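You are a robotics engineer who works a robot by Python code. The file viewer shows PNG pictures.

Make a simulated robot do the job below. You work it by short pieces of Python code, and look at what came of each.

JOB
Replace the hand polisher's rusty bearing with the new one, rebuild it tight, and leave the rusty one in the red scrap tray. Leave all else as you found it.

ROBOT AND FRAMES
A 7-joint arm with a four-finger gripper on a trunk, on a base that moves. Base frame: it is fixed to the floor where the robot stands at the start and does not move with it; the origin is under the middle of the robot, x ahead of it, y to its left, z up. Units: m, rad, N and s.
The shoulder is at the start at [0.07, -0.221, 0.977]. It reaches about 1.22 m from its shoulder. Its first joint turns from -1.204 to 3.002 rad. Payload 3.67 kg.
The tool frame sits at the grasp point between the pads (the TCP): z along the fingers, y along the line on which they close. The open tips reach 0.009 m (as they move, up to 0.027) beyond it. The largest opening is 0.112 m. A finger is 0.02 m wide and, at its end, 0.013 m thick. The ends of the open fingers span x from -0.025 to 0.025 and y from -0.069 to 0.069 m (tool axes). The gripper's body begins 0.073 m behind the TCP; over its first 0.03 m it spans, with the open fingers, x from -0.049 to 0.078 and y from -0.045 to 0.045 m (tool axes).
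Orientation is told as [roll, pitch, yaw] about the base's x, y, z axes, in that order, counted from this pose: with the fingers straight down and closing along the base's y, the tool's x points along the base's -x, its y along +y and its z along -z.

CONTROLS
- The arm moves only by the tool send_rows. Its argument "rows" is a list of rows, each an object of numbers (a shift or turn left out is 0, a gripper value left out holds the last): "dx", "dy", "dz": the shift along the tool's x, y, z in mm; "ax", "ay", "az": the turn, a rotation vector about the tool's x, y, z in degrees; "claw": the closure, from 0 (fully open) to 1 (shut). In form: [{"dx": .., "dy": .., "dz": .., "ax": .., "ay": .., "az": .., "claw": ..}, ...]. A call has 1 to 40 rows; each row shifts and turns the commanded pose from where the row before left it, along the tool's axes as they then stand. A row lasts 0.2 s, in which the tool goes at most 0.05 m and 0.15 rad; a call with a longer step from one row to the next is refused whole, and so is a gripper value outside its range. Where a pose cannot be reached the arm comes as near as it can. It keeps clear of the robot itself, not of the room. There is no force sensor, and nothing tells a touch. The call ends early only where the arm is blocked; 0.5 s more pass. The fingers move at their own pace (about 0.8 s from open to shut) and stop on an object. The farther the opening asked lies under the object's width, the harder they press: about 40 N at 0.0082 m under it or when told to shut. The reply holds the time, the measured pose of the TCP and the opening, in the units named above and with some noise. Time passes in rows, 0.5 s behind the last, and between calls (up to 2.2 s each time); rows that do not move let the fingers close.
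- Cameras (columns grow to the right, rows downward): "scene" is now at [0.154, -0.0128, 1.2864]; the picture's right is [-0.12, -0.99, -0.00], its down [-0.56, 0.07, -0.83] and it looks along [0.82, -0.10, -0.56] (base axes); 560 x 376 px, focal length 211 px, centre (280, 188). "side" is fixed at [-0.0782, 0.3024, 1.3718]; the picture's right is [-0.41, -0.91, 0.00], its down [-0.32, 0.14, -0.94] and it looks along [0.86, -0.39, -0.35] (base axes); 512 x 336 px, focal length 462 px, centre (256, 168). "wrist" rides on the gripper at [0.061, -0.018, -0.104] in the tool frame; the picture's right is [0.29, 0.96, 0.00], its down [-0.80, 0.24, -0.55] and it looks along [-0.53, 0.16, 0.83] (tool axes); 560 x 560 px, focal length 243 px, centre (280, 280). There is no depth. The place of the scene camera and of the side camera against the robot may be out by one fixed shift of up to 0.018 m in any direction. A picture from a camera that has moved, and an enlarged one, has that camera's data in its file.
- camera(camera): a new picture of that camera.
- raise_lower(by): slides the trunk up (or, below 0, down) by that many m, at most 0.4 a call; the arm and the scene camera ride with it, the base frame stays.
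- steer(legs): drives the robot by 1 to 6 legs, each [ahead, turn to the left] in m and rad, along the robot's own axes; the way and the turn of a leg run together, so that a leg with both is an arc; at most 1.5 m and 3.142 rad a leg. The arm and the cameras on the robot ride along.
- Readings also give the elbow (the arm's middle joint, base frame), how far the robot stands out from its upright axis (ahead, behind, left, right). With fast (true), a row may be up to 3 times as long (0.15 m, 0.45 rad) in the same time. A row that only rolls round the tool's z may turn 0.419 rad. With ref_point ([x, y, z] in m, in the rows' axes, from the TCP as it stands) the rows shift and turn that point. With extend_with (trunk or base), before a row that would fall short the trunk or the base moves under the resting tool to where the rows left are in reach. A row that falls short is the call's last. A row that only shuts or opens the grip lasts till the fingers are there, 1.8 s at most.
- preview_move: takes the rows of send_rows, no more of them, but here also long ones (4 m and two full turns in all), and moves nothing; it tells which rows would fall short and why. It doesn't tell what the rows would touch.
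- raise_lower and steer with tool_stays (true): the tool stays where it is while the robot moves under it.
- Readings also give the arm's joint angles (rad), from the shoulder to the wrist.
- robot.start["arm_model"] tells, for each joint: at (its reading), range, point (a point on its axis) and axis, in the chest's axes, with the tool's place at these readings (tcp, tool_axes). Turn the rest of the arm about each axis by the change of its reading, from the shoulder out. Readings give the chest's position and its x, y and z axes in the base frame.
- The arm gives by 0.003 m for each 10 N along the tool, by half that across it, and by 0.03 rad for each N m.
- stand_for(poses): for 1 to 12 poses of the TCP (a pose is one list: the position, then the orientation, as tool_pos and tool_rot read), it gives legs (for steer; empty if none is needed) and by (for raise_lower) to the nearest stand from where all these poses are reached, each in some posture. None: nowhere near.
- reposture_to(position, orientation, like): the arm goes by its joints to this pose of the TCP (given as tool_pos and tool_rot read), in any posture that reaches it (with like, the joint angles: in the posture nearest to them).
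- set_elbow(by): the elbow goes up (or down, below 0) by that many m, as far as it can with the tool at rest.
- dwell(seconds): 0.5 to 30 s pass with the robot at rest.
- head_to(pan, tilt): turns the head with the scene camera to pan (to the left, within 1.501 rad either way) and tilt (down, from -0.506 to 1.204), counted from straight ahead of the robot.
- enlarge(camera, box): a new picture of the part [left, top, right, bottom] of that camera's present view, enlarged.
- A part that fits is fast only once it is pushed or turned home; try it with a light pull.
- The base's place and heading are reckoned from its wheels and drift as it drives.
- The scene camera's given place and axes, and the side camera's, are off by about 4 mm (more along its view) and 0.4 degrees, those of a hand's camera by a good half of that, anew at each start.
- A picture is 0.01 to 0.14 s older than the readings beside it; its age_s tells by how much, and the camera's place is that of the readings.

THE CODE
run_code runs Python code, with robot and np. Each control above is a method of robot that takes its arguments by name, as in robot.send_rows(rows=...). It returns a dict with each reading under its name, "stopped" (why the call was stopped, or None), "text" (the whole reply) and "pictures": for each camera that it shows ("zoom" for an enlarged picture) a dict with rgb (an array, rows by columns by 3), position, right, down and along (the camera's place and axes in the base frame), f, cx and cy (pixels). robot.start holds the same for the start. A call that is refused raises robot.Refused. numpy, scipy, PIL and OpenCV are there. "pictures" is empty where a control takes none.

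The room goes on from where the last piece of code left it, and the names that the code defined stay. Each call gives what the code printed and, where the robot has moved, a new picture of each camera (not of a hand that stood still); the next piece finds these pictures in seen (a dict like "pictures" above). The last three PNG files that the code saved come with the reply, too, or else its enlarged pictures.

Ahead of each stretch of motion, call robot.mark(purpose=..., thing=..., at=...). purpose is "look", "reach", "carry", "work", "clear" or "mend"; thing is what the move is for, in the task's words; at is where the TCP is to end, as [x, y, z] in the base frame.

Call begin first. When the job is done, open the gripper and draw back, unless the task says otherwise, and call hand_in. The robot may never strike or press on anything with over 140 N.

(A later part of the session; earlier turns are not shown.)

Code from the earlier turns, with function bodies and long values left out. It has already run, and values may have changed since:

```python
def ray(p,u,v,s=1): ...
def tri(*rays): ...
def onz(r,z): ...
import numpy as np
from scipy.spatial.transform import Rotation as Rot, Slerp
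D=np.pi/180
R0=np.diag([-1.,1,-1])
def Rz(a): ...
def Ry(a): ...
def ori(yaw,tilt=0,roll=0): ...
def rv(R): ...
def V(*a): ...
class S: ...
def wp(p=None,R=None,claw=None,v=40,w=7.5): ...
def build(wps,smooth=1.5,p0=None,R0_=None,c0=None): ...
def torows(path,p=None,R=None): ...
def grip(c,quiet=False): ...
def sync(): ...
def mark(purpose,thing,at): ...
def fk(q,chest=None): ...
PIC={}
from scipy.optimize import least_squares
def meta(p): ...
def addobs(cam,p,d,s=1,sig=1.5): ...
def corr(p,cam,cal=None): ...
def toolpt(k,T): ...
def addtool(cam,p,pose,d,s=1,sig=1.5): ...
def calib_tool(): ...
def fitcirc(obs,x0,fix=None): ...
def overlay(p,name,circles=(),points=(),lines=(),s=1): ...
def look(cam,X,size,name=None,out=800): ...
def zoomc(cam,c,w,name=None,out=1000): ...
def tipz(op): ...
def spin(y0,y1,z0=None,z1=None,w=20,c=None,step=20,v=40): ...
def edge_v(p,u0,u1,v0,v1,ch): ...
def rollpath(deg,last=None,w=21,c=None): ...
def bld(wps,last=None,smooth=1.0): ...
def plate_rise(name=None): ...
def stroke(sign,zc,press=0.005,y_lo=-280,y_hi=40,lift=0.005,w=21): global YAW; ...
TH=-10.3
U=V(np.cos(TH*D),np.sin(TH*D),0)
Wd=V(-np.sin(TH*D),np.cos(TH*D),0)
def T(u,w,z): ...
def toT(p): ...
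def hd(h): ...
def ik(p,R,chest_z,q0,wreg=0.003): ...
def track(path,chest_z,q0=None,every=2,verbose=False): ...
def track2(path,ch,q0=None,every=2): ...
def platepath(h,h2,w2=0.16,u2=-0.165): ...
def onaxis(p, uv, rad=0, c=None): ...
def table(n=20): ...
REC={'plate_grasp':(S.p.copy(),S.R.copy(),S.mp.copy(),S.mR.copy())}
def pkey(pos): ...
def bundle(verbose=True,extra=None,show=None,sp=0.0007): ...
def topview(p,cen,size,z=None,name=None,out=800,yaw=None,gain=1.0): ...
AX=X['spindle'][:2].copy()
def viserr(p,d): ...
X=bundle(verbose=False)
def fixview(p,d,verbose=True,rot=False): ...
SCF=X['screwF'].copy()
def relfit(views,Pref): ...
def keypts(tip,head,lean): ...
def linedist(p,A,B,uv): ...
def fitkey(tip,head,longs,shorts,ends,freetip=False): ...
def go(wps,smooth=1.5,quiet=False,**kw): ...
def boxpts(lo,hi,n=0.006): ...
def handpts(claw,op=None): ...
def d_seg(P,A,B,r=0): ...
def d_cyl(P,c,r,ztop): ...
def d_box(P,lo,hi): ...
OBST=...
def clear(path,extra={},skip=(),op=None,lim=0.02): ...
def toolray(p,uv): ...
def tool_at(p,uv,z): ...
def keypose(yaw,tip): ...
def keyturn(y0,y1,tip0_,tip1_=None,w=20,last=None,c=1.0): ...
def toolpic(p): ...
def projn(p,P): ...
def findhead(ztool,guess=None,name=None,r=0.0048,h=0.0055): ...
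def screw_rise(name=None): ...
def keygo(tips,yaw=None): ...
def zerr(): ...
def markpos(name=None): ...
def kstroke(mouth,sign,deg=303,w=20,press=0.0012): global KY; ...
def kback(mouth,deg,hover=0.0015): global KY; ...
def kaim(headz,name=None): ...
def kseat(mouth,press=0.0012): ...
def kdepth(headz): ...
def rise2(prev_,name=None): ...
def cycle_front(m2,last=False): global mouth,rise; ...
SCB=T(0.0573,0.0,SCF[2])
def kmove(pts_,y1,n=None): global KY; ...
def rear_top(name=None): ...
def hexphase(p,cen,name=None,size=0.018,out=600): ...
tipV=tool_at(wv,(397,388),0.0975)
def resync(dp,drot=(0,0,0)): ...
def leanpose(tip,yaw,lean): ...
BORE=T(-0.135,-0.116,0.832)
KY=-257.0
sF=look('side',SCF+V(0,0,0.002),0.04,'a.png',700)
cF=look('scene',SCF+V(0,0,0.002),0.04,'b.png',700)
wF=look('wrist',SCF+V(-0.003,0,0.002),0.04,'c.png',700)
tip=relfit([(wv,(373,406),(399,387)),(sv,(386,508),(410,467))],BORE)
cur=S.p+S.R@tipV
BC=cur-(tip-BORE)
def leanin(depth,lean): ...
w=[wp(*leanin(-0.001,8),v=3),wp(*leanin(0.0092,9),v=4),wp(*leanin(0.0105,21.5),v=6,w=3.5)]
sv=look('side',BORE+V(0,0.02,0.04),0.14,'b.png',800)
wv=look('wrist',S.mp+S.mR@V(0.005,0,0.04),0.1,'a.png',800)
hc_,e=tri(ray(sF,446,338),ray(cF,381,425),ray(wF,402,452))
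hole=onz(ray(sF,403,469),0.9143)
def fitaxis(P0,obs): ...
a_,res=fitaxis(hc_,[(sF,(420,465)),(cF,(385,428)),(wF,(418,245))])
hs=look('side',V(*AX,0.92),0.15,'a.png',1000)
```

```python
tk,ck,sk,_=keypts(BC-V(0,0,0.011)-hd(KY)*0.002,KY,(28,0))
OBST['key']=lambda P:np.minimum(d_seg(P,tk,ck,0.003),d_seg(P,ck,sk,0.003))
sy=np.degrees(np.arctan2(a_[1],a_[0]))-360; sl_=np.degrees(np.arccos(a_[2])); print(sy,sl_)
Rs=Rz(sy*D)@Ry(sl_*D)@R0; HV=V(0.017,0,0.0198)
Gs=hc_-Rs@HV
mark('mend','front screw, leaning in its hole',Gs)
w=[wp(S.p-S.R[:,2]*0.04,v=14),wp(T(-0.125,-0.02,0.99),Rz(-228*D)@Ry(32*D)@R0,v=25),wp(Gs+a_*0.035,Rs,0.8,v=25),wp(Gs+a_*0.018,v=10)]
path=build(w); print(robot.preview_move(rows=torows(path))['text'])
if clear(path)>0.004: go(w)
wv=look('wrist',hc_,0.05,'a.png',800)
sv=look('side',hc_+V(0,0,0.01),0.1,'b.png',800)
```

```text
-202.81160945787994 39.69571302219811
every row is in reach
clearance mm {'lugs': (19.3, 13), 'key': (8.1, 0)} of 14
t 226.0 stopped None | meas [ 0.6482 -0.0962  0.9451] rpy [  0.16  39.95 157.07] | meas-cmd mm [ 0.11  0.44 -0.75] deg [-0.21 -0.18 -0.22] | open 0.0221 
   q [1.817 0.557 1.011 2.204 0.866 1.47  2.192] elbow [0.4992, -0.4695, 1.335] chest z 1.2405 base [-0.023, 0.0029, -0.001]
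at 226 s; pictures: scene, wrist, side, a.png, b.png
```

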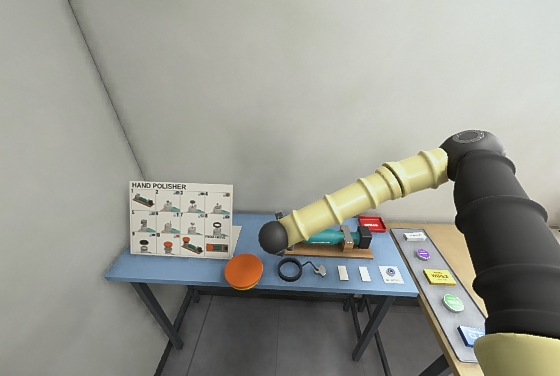

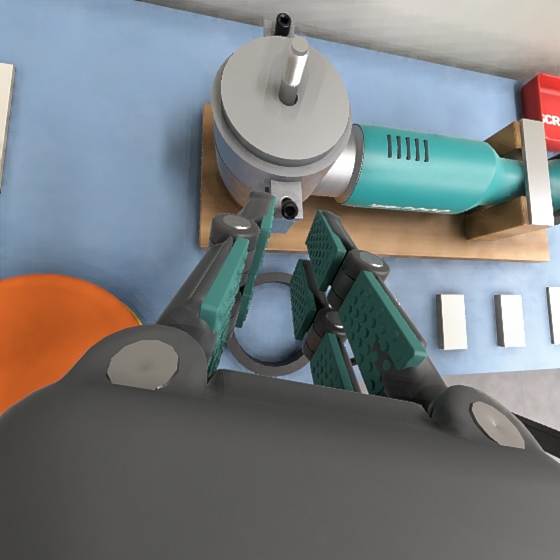

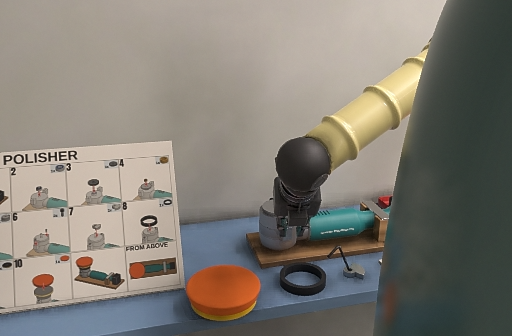

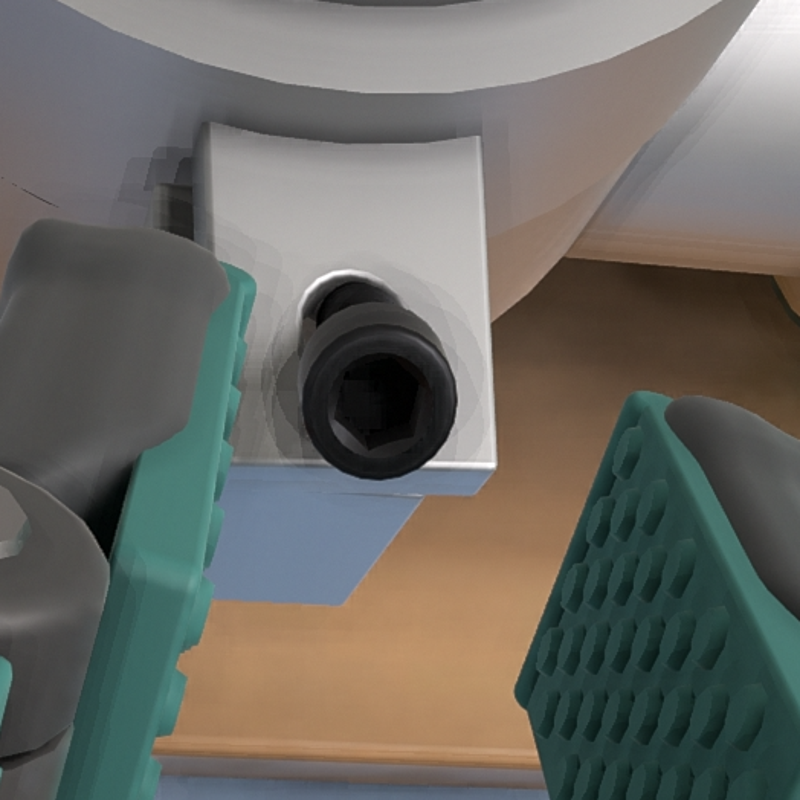

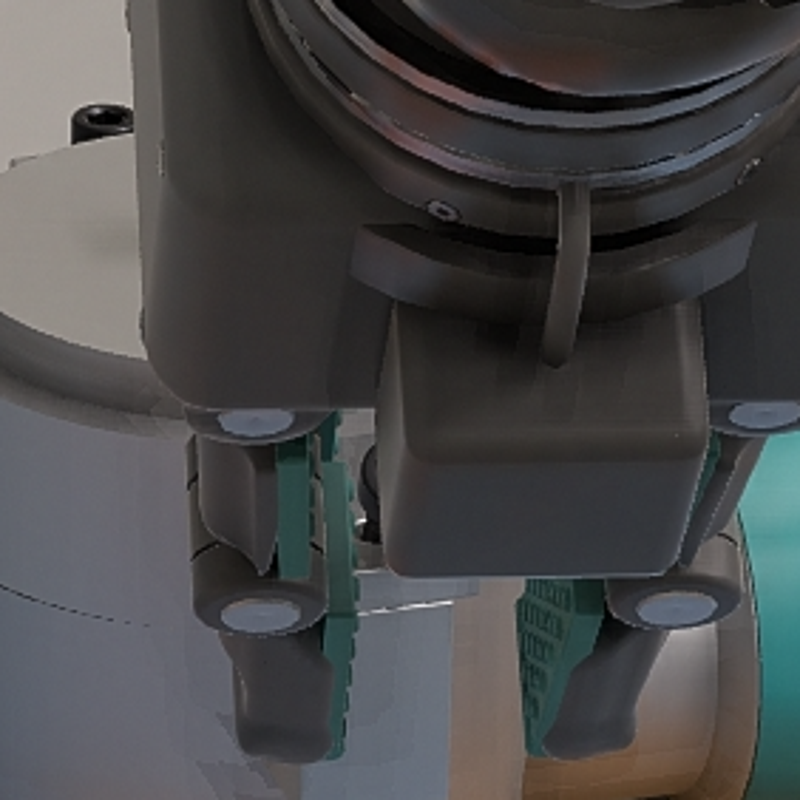

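```python
hv=tool_at(wv,(380,402),0.0198+0.018); print('head in tool',hv*1000,'dia',np.linalg.norm(tool_at(wv,(303,402),hv[2])-tool_at(wv,(457,402),hv[2]))*1000)
ec=tool_at(wv,(497,468),(S.R.T@(T(-0.066,-0.0137,0.9143)-S.p))[2]); print('ear corner',ec*1000,(S.R.T@(T(-0.066,-0.0137,0.9143)-S.p))*1000)
Gs=S.p+S.R@(hv-HV)
go([wp(Gs+a_*0.008,claw=0.85,v=6),wp(Gs,v=4)],smooth=1)
grip(1.0)
wv=look('wrist',hc_,0.05,'a.png',800)
```

```text
head in tool [16.8083 -0.8477 37.8   ] dia 9.654667940111352
ear corner [11.1583  9.9716 49.8862] [10.6324 10.7289 49.8862]
t 227.5 stopped None | meas [ 0.6581 -0.0997  0.9307] rpy [  0.06  39.86 156.98] | meas-cmd mm [-0.8   0.56 -1.23] deg [-0.11 -0.13 -0.25] | open 0.0163 
   q [1.799 0.555 0.998 2.176 0.843 1.45  2.185] elbow [0.4993, -0.4687, 1.3259] chest z 1.2405 base [-0.023, 0.0029, -0.001]
t 228.1 stopped None | meas [ 0.658  -0.0999  0.9307] rpy [  0.02  39.85 156.98] | meas-cmd mm [-0.88  0.44 -1.24] deg [-0.07 -0.14 -0.22] | open 0.0099 
   q [1.799 0.555 0.998 2.176 0.843 1.449 2.185] elbow [0.4975, -0.4711, 1.3252] chest z 1.2405 base [-0.023, 0.0029, -0.001]
at 228 s; pictures: scene, wrist, side, a.png
```

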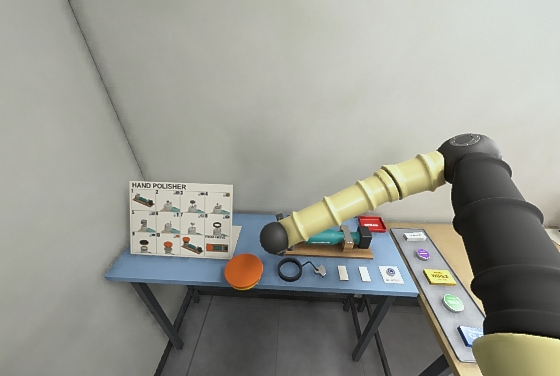

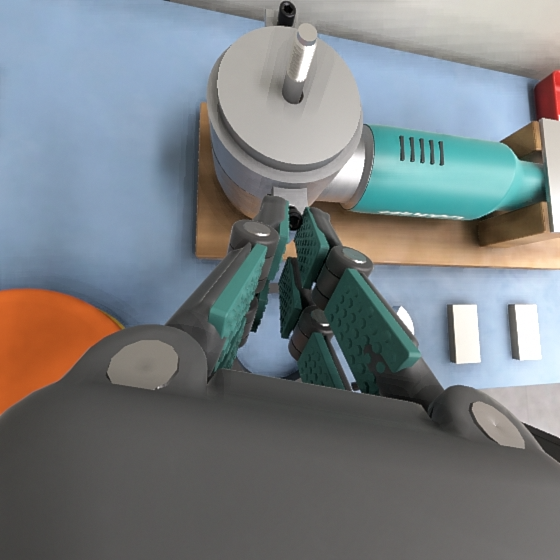

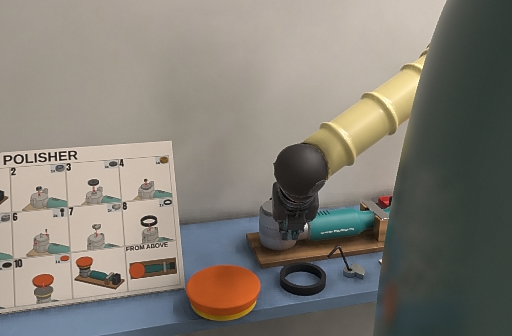

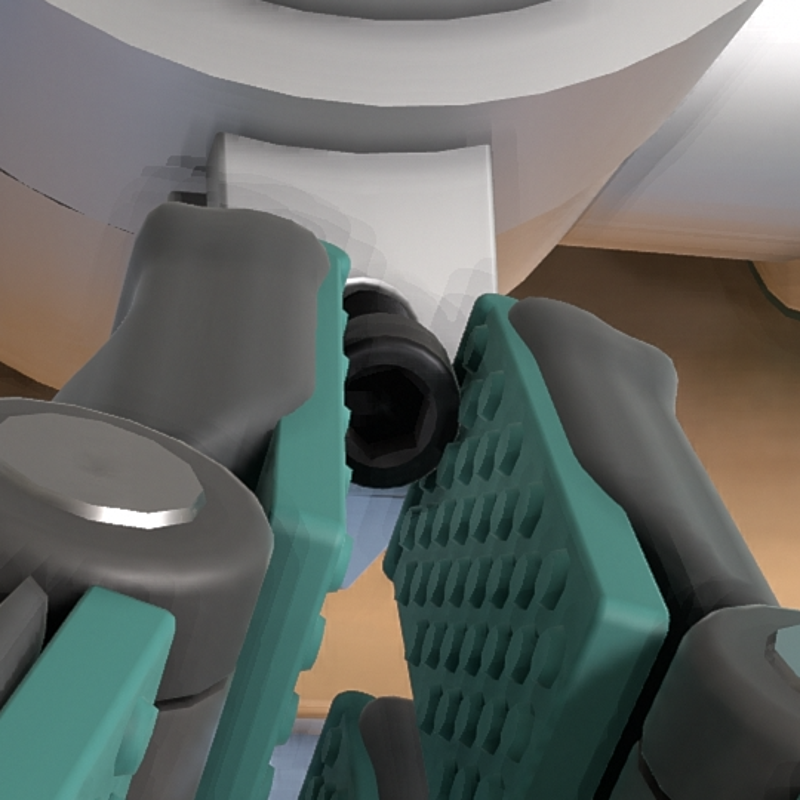

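```python
SV=V(0.017,0,0.0418); Ru=ori(-196)
mark('mend','front screw, back into its hole',hole-Ru@SV)
top=hole+V(0,0,0.005)
Rm=Slerp([0,1],Rot.from_matrix(np.array([S.R,Ru])))
t0=S.p+S.R@SV+a_*0.009
w=[wp(S.p+a_*0.009,v=4)]+[wp(t0+(top-t0)*s-Rm(s).as_matrix()@SV,Rm(s).as_matrix(),v=15,w=7) for s in (0.25,0.5,0.75,1)]
clear(build(w),op=0.0099); go(w,smooth=1)
sv=look('side',hole+V(0,0,0.01),0.05,'a.png',800)
cv=look('scene',hole+V(0,0,0.01),0.05,'b.png',800)
wv=look('wrist',hole,0.05,'c.png',800)
```

```text
clearance mm {'head': (6.8, 9), 'lugs': (3.5, 0)} of 10
t 230.6 stopped None | meas [ 0.6738 -0.1092  0.9615] rpy [ -0.19   0.01 163.88] | meas-cmd mm [-2.07  0.19  0.4 ] deg [ 0.18 -0.07 -0.12] | open 0.0099 
   q [1.796 0.677 1.168 1.908 1.655 1.265 1.463] elbow [0.4667, -0.5217, 1.3224] chest z 1.2425 base [-0.023, 0.0029, -0.001]
at 231 s; pictures: scene, wrist, side, a.png, b.png, c.png
```

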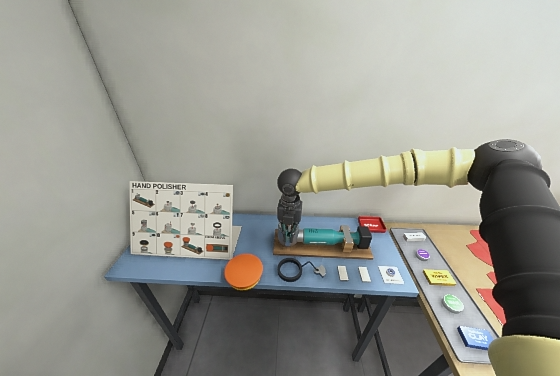

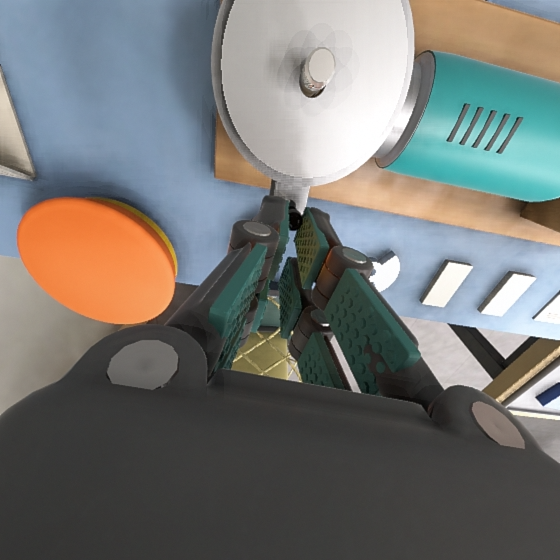

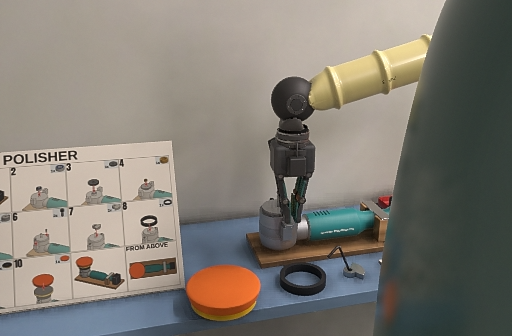

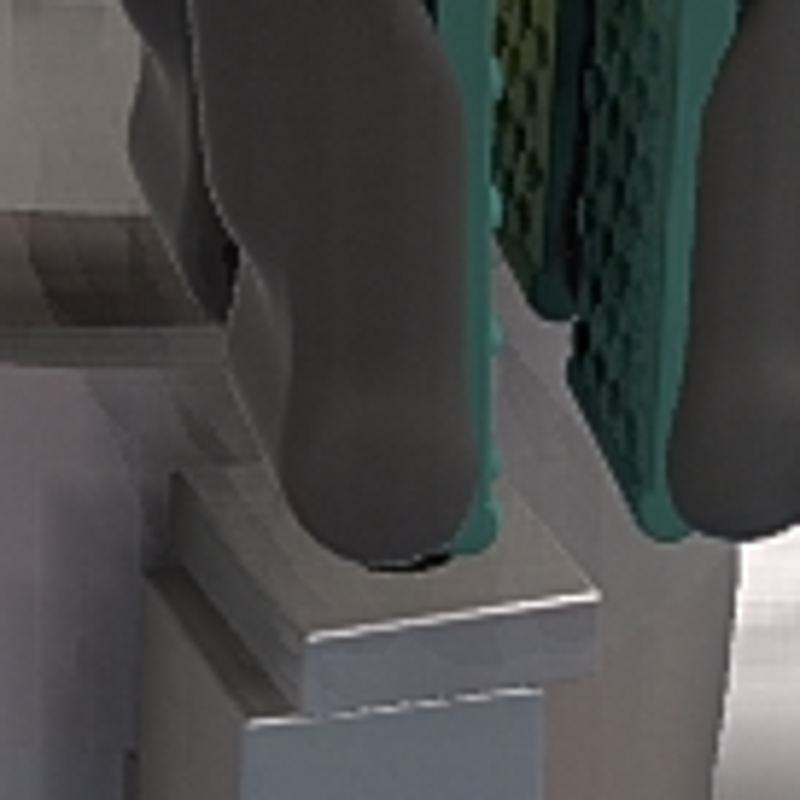

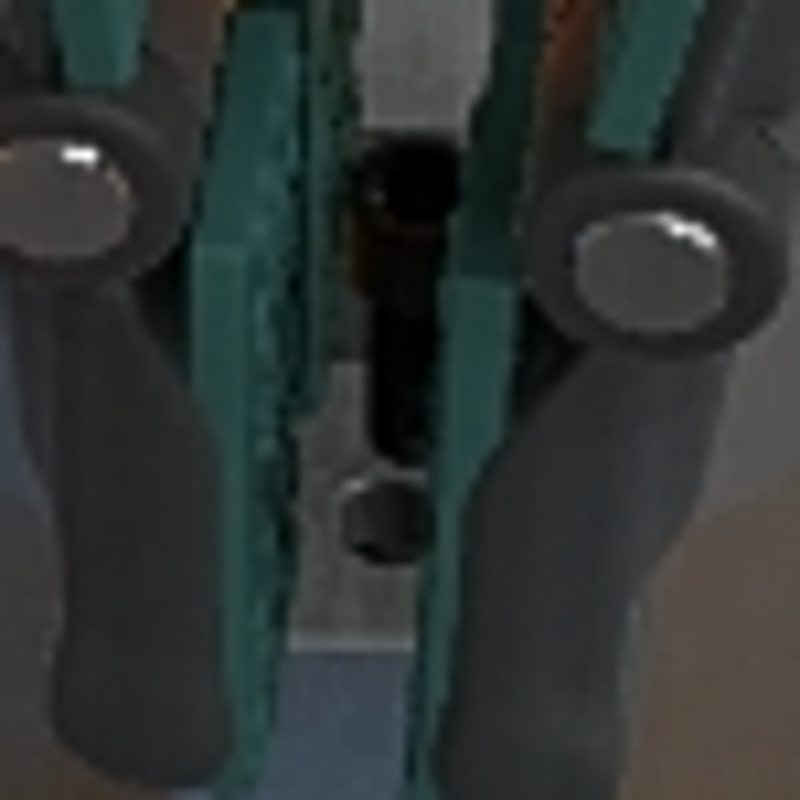

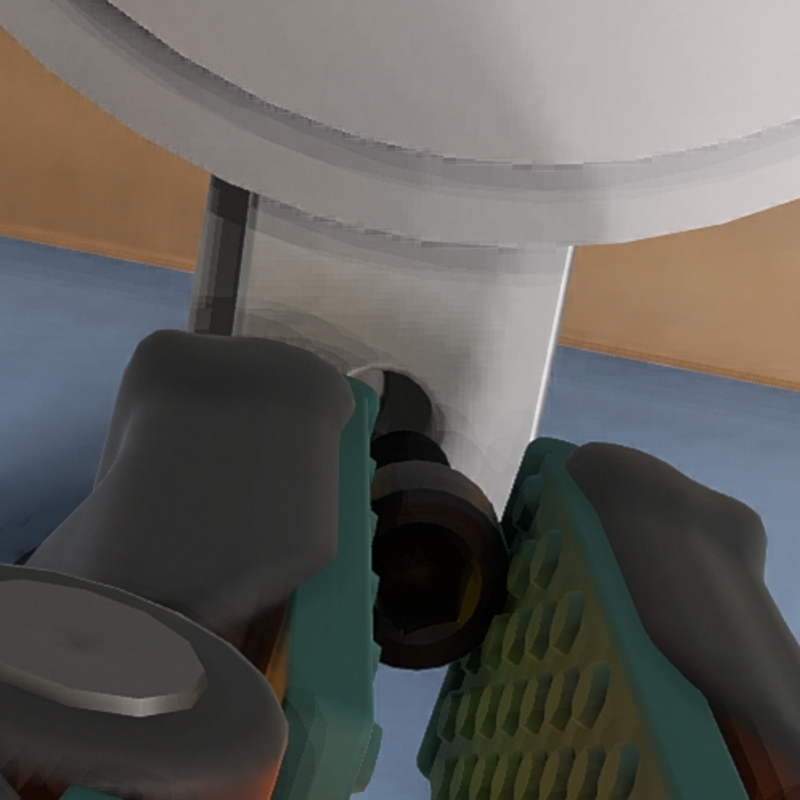

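```python
tip=relfit([(wv,(379,417),(404,477)),(cv,(390,520),(410,433))],hole)
print('tip in tool',tool_at(wv,(404,477),0.0398)*1000,tool_at(wv,(404,477),0.0418)*1000,'head',tool_at(wv,(424,581),0.0198)*1000)
d=hole-tip; print(d)
```

```text
offset mm [-0.98 -1.07  8.76] table [-0.77 -1.23] res [0.19 0.19]
tip in tool [16.6807  0.4613 39.8   ] [16.0985  0.7423 41.8   ] head [17.5169  0.4002 19.8   ]
[ 0.001   0.0011 -0.0088]
at 231 s; pictures: none, as the robot has not moved
```

```python
Pm=S.p+d; shift=(SCF-hole)*V(1,1,0); print(toT(SCF)-toT(hole))
w=[wp(Pm+V(0,0,0.002),v=4),wp(Pm-V(0,0,0.0042),v=2),wp(Pm-V(0,0,0.0042)+shift+Wd*0.0007,v=1.5),wp(Pm-V(0,0,0.0045)+shift+Wd*0.0003,v=1),wp(Pm-V(0,0,0.0085)+shift,v=1.5)]
go(w,smooth=0.6)
sv=look('side',SCF,0.05,'a.png',800)
wv=look('wrist',SCF,0.05,'c.png',800)
```

```text
[0.0002 0.0032 0.0059]
t 233.4 stopped None | meas [ 0.676  -0.1048  0.944 ] rpy [ -0.15   0.11 163.87] | meas-cmd mm [-1.54  0.38  0.18] deg [ 0.11 -0.15 -0.13] | open 0.0099 
   q [1.777 0.663 1.155 1.897 1.635 1.244 1.471] elbow [0.4742, -0.5156, 1.315] chest z 1.2425 base [-0.023, 0.0029, -0.001]
at 233 s; pictures: scene, wrist, side, a.png, c.png
```

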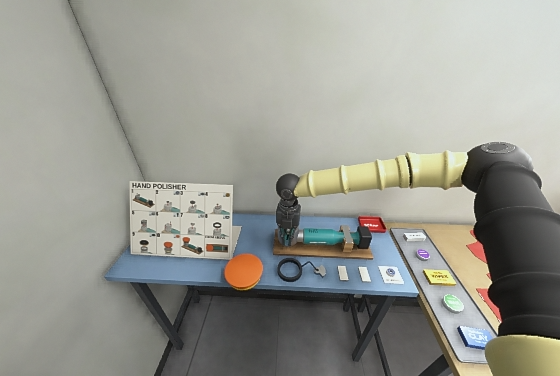

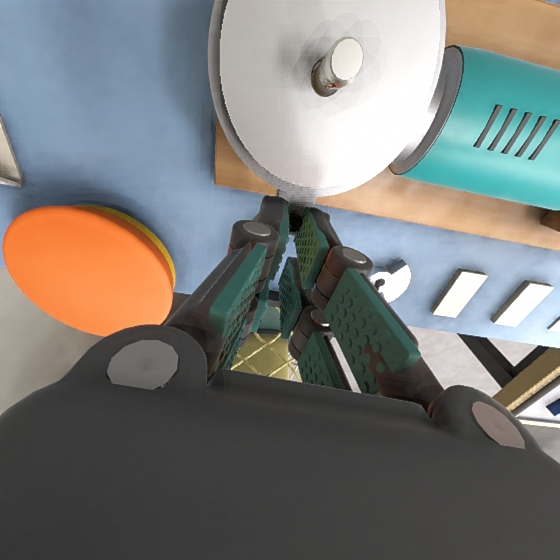

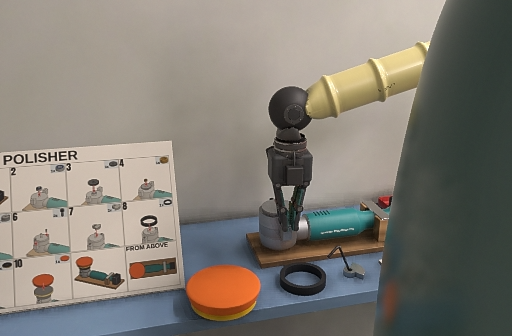

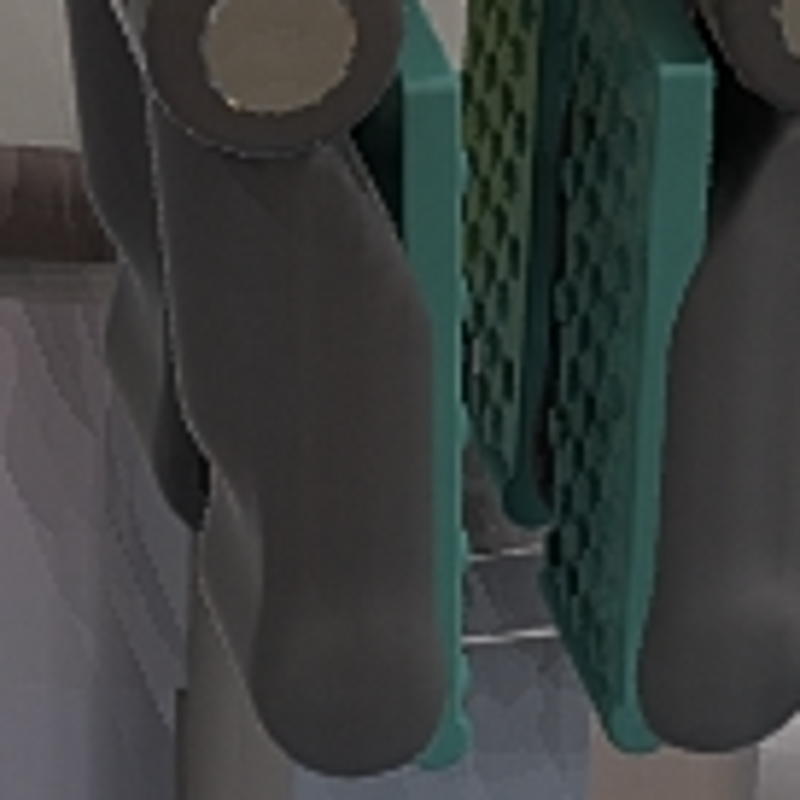

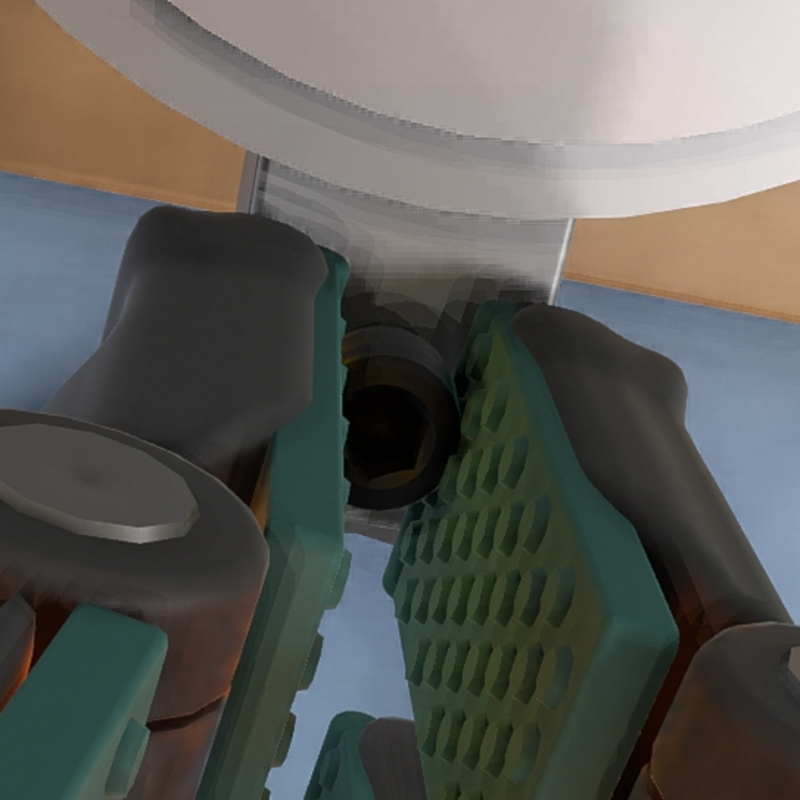

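```python
for n,uv in (('neck top',(812,637)),('body top',(872,594))):
    o,d_=ray(hs,*uv); s=-( (o[:2]-AX)@U[:2])/(d_[:2]@U[:2]); print(n,toT(o+d_*s))
mark('clear','front screw',S.p+V(0,0,0.03))
grip(0.82,quiet=True)
YC=TH-180
mark('reach','cover with its two screws',V(*AX,0.927))
w=[wp(S.p+V(0,0,0.022),v=10),wp(T(-0.055,0,0.99),ori(YC),0.4,v=20),wp(V(*AX,0.995),claw=0.06,v=25),wp(V(*AX,0.972),v=14)]
clear(build(w)); go(w)
wv=look('wrist',V(*AX,0.92),0.17,'a.png',1000)
hs=look('side',V(*AX,0.915),0.16,'b.png',1000)
```

```text
neck top [-0.     -0.0503  0.891 ]
body top [ 0.     -0.0598  0.8971]
clearance mm {'head': (3.5, 0), 'lugs': (4.2, 0)} of 10
t 236.4 stopped None | meas [ 0.7467 -0.1188  0.9691] rpy [ -0.12  -0.05 169.55] | meas-cmd mm [-1.59  1.61 -2.91] deg [ 0.12  0.03 -0.15] | open 0.1048 
   q [1.782 0.63  1.185 1.719 1.709 1.29  1.216] elbow [0.4806, -0.5012, 1.3212] chest z 1.243 base [-0.023, 0.0029, -0.001]
at 236 s; pictures: scene, wrist, side, a.png, b.png
```

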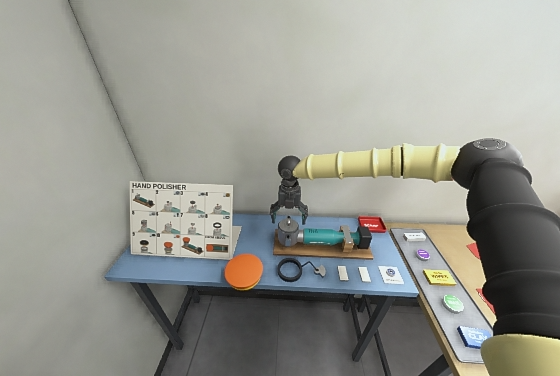

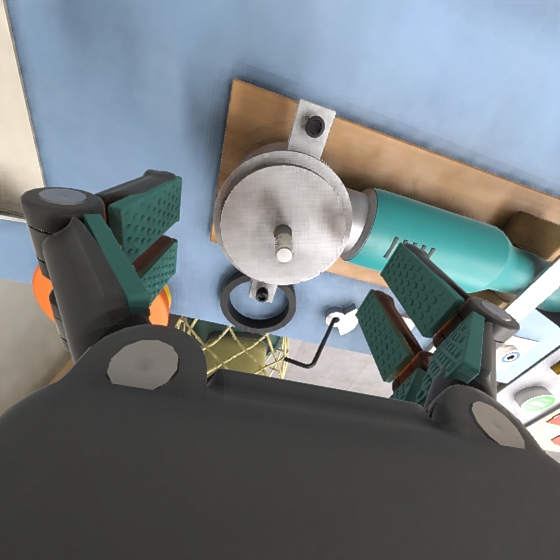

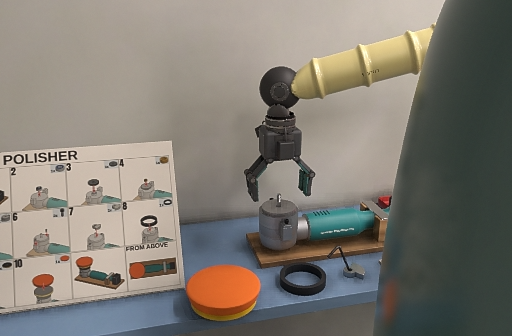

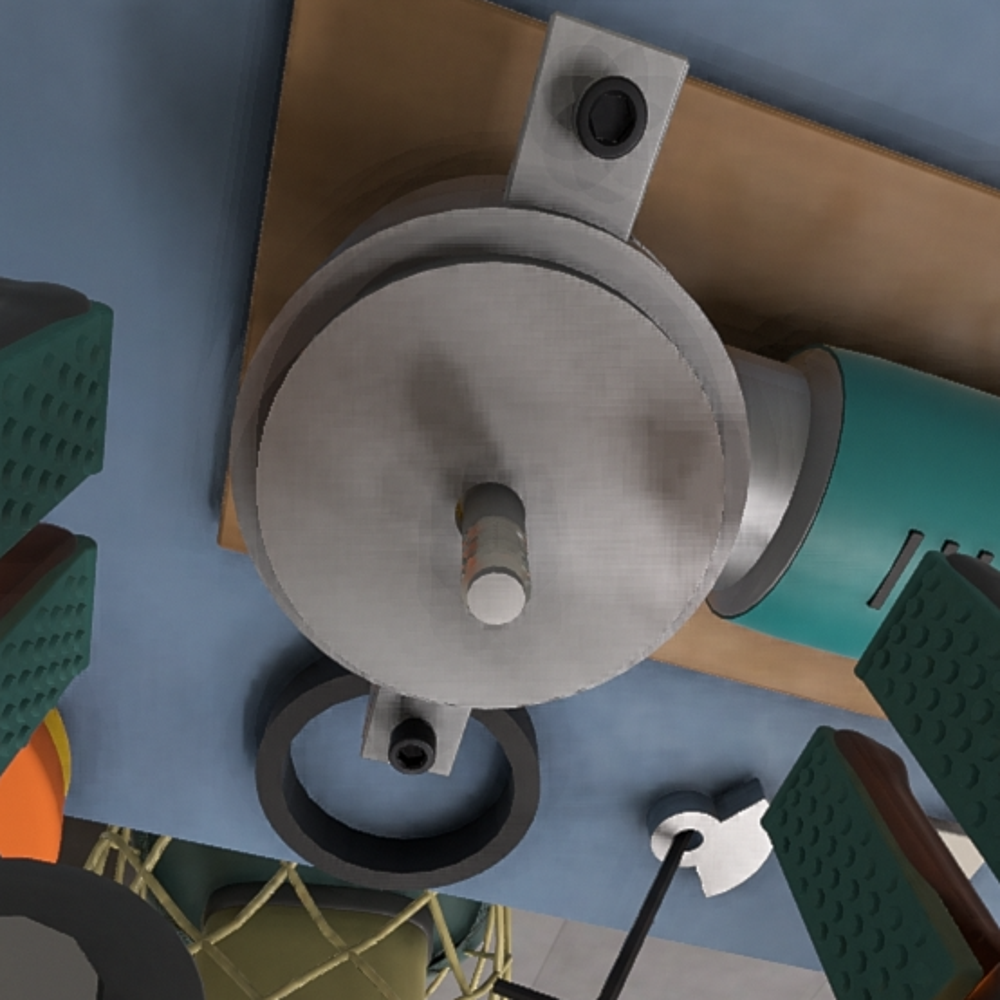

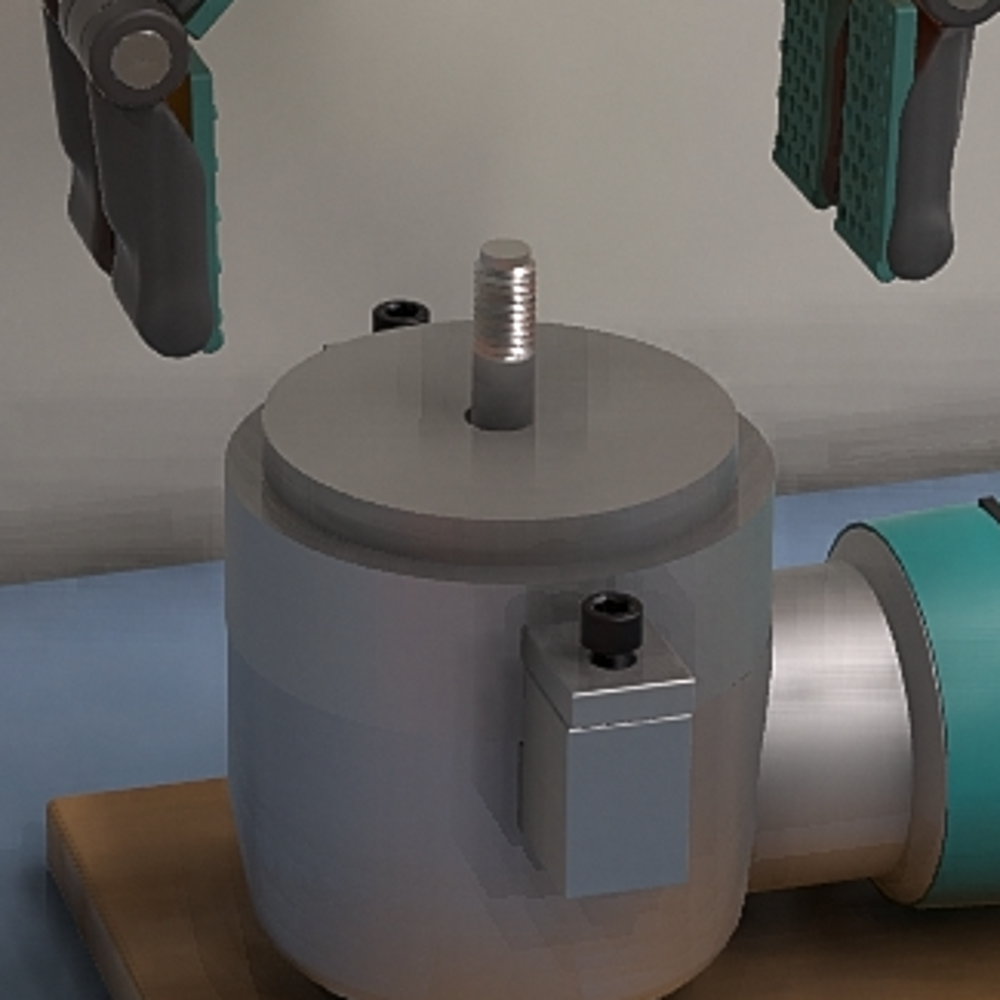

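```python
q,tp=fixview(wv,[(X['spindle'],(497,599)),(X['board fl'],(219,544)),(SCF+V(0,0,0.003),(412,754)),(SCB+V(0,0,0.003),(613,118))])
err=tp-S.p
G_cov=V(*AX,0.9245)-err*V(1,1,0.7)
go([wp(G_cov,v=12)],smooth=1.5)
grip(1.0)
REC['cover_grasp']=(S.p.copy(),S.R.copy(),S.mp.copy(),S.mR.copy())
PIC['cover_on']=look('wrist',V(*AX,0.92),0.17,None,1000); PIC['cover_on_raw']=robot.camera(camera='wrist')['pictures']['wrist']
mark('work','lift the cover off',G_cov+V(0,0,0.08))
go([wp(G_cov+V(0,0,0.012),v=3)],smooth=1)
hs=look('side',V(*AX,0.92),0.16,'b.png',1000)
```

```text
shift [ 0.24 -1.61  1.79] res px [ 0.2 -2.  -0.5  2.9  0.7  1.9 -0.1 -0.4] true-cmd [-1.35  0.01 -1.12]
t 237.8 stopped None | meas [ 0.7483 -0.12    0.9235] rpy [ -0.02  -0.09 169.64] | meas-cmd mm [-1.33  0.46 -1.82] deg [ 0.03  0.08 -0.06] | open 0.1048 
   q [1.726 0.62  1.168 1.702 1.663 1.246 1.222] elbow [0.4882, -0.4952, 1.2949] chest z 1.2422 base [-0.023, 0.0029, -0.001]
t 238.8 stopped None | meas [ 0.7491 -0.1205  0.9252] rpy [ -0.03  -0.09 169.54] | meas-cmd mm [-0.55 -0.11 -0.12] deg [ 0.05  0.09 -0.16] | open 0.0867 
   q [1.728 0.62  1.168 1.7   1.665 1.246 1.222] elbow [0.4865, -0.4983, 1.298] chest z 1.2422 base [-0.023, 0.0029, -0.001]
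t 240.0 stopped None | meas [ 0.747  -0.1197  0.9354] rpy [ -0.11  -0.17 169.43] | meas-cmd mm [-2.58  0.69 -1.86] deg [ 0.14  0.15 -0.27] | open 0.0867 
   q [1.74  0.623 1.171 1.705 1.676 1.255 1.22 ] elbow [0.4837, -0.4958, 1.3022] chest z 1.2422 base [-0.023, 0.0029, -0.001]
at 240 s; pictures: scene, wrist, side, b.png
```

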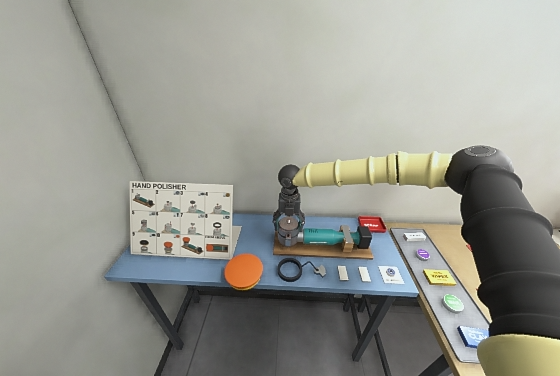

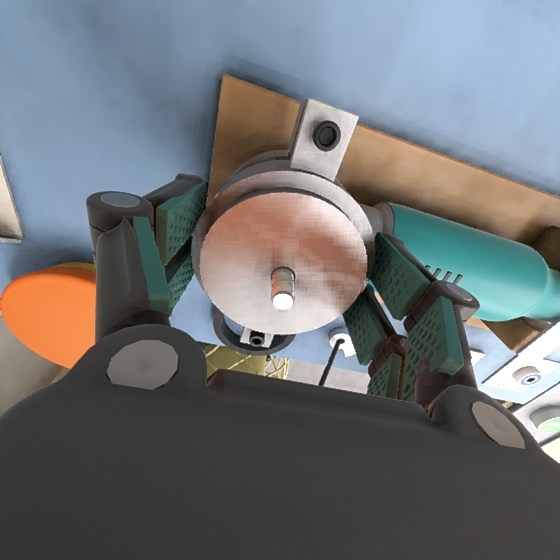

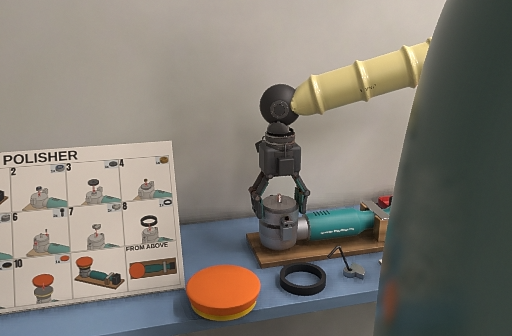

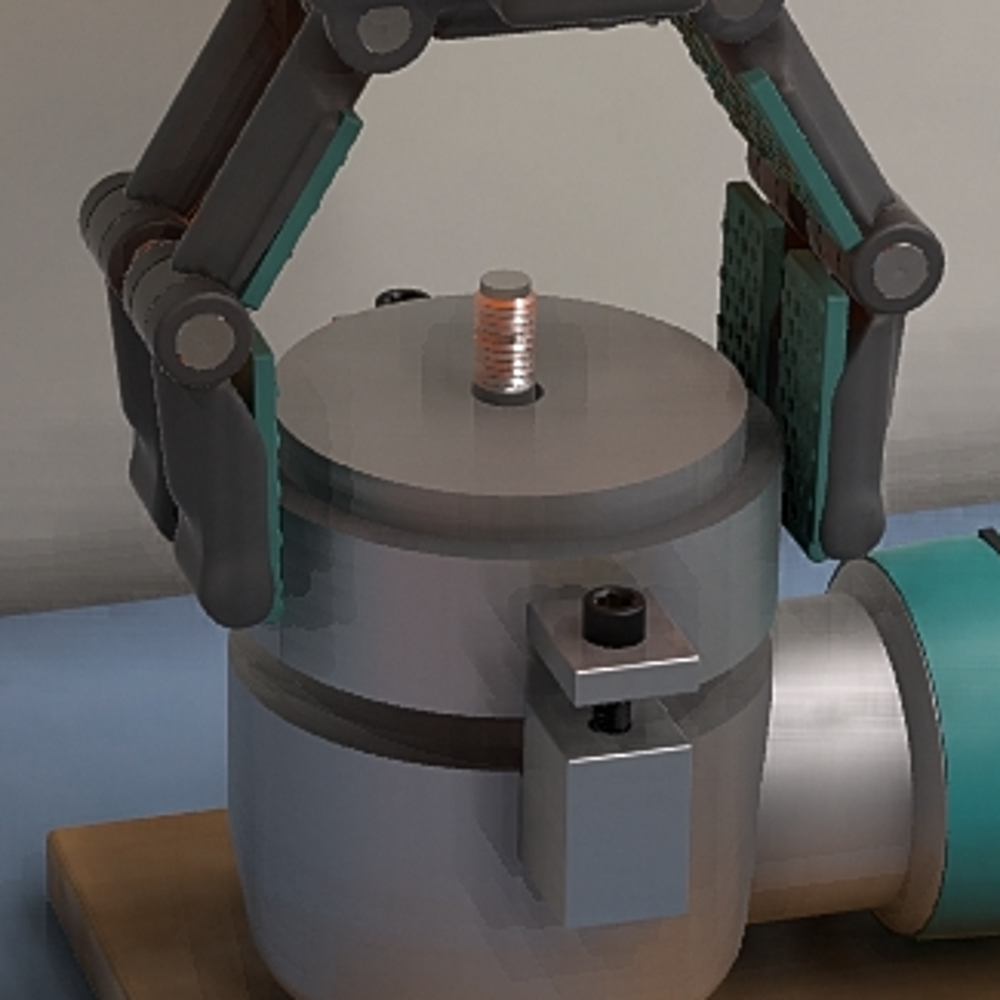

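```python
L_cov=T(0.0,0.135,0.8535)
mark('carry','cover with its two screws',L_cov)
up=G_cov+Wd*0.0005
w=[wp(up+V(0,0,0.035),v=7),wp(up+V(0,0,0.092),v=14),wp(V(*L_cov[:2],1.005),v=28),wp(L_cov+V(0,0,0.03),v=28),wp(L_cov+V(0,0,0.005),v=10),wp(L_cov,v=3)]
clear(build(w),op=0.0867,skip=('spindle','head')); go(w)
hs=look('side',V(*AX,0.92),0.13,'a.png',900); hc=look('scene',V(*AX,0.92),0.13,'b.png',900)
sv=look('side',L_cov,0.18,'c.png',800)
```

```text
clearance mm {'table': (14.3, 22), 'board': (18.7, 22), 'body': (9.2, 0)} of 23
t 244.9 stopped None | meas [0.7721 0.0131 0.8516] rpy [ -0.13  -0.06 169.56] | meas-cmd mm [-0.34  0.72 -1.9 ] deg [ 0.14  0.04 -0.14] | open 0.0867 
   q [1.623 0.363 1.162 1.51  1.651 1.185 1.304] elbow [0.5477, -0.3745, 1.2482] chest z 1.2389 base [-0.023, 0.0029, -0.001]
at 245 s; pictures: scene, wrist, side, a.png, b.png, c.png
```

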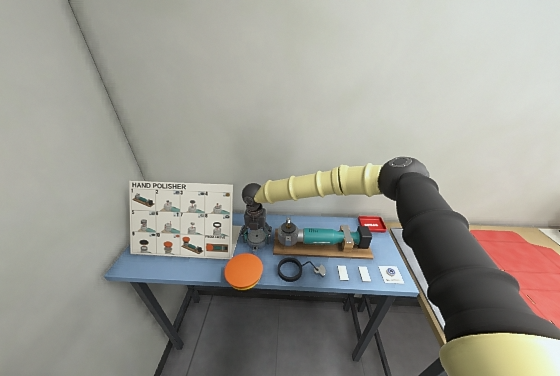

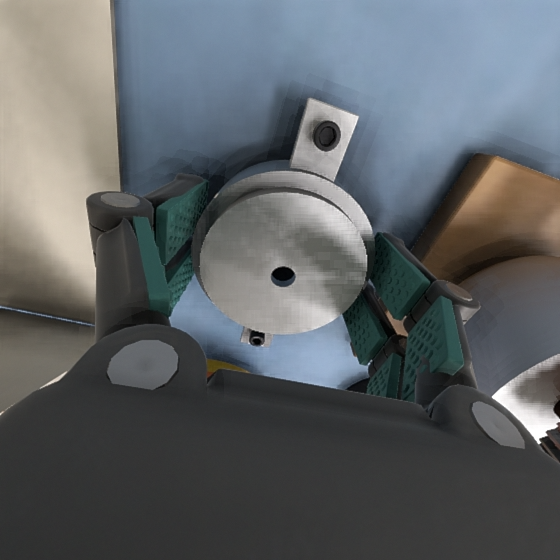

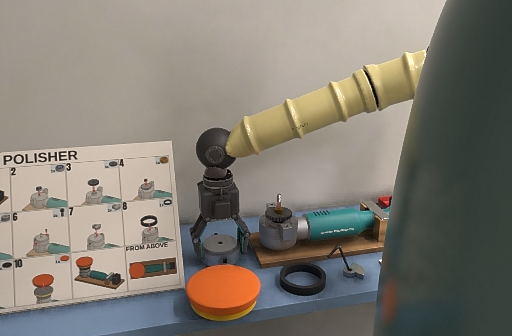

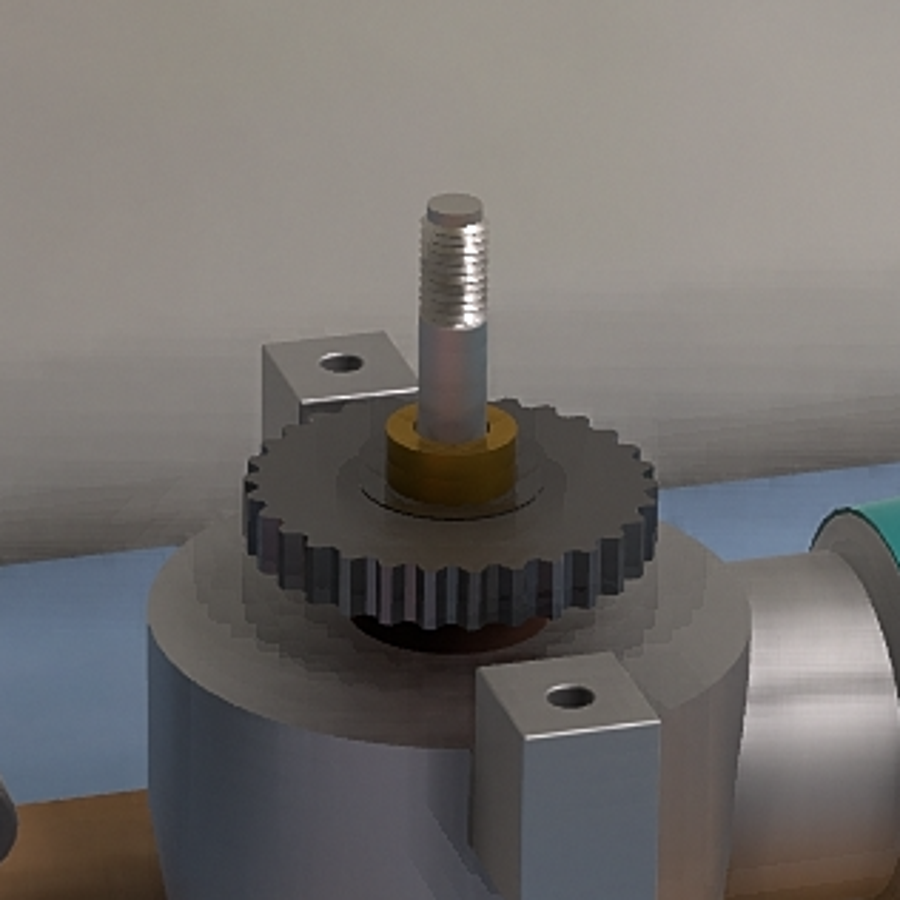

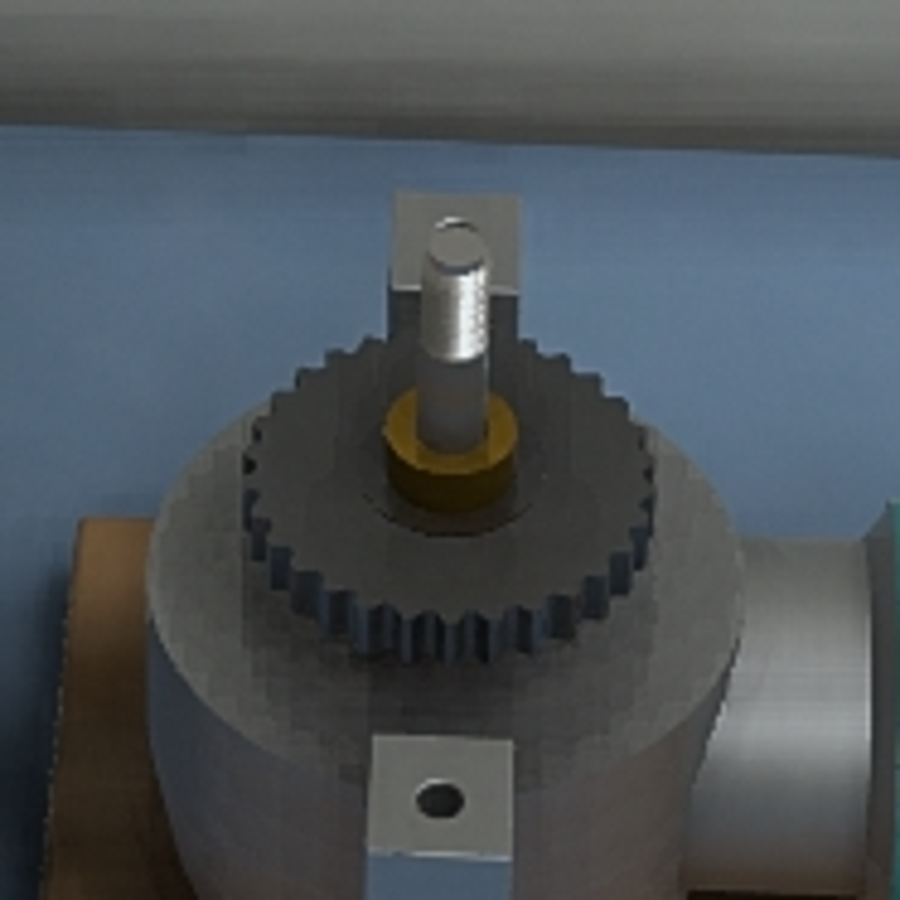

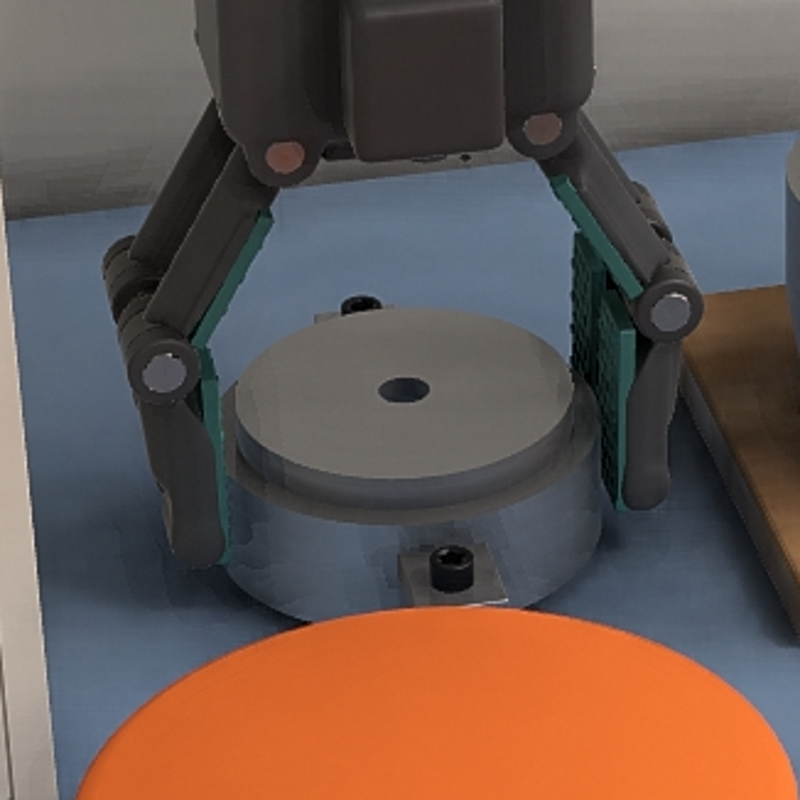

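```python
print('cover top',onaxis(sv,(404,389),0,S.p[:2]+V(-0.0012,0)))
print('spacer top',fitcirc([(hs,[(386,426),(518,426),(452,453)],1),(hc,[(385,432),(518,432),(451,473)],1)],[*AX,0.922,0.0095]))
print('spacer bottom',onaxis(hs,(451,509),0.0095),'hub',onaxis(hs,(451,519),0.0135),'gear top',onaxis(hs,(452,568),0.03),'gear bottom',onaxis(hs,(452,630),0.03),'gear r',onaxis(hs,(244,500)),onaxis(hs,(659,490)),'bearing bottom',onaxis(hs,(450,654),0.015),onaxis(hs,(349,615)),'deck',onaxis(hs,(450,748),0.044))
for n,uv,uv2 in (('lug hole F',(571,697),(440,800)),('lug hole B',(341,363),(455,234)),('spindle',(455,205),(457,248))):
    Y,e=tri(ray(hs,*uv),ray(hc,*uv2)); print(n,toT(Y),e)
```

```text
cover top (0.857, 0.0006)
spacer top (array([ 0.7488, -0.1209,  0.9238,  0.0096]), 0.06855321369618837)
spacer bottom (0.9152, 0.0002) hub (0.9155, 0.0003) gear top (0.9159, 0.0005) gear bottom (0.9062, 0.0007) gear r (0.9118, 0.0297) (0.9148, 0.0302) bearing bottom (0.8948, 0.0004) (0.8933, 0.0144) deck (0.8949, 0.0006)
lug hole F [-0.0563 -0.0005  0.9083] [9.973784458014703e-05, 9.973784458009248e-05]
lug hole B [ 0.058  -0.0001  0.9081] [0.0002071114511783981, 0.00020711145117852044]
spindle [ 0.0007 -0.0003  0.9582] [5.977507957183056e-05, 5.9775079571996456e-05]
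at 245 s; pictures: none, as the robot has not moved
```

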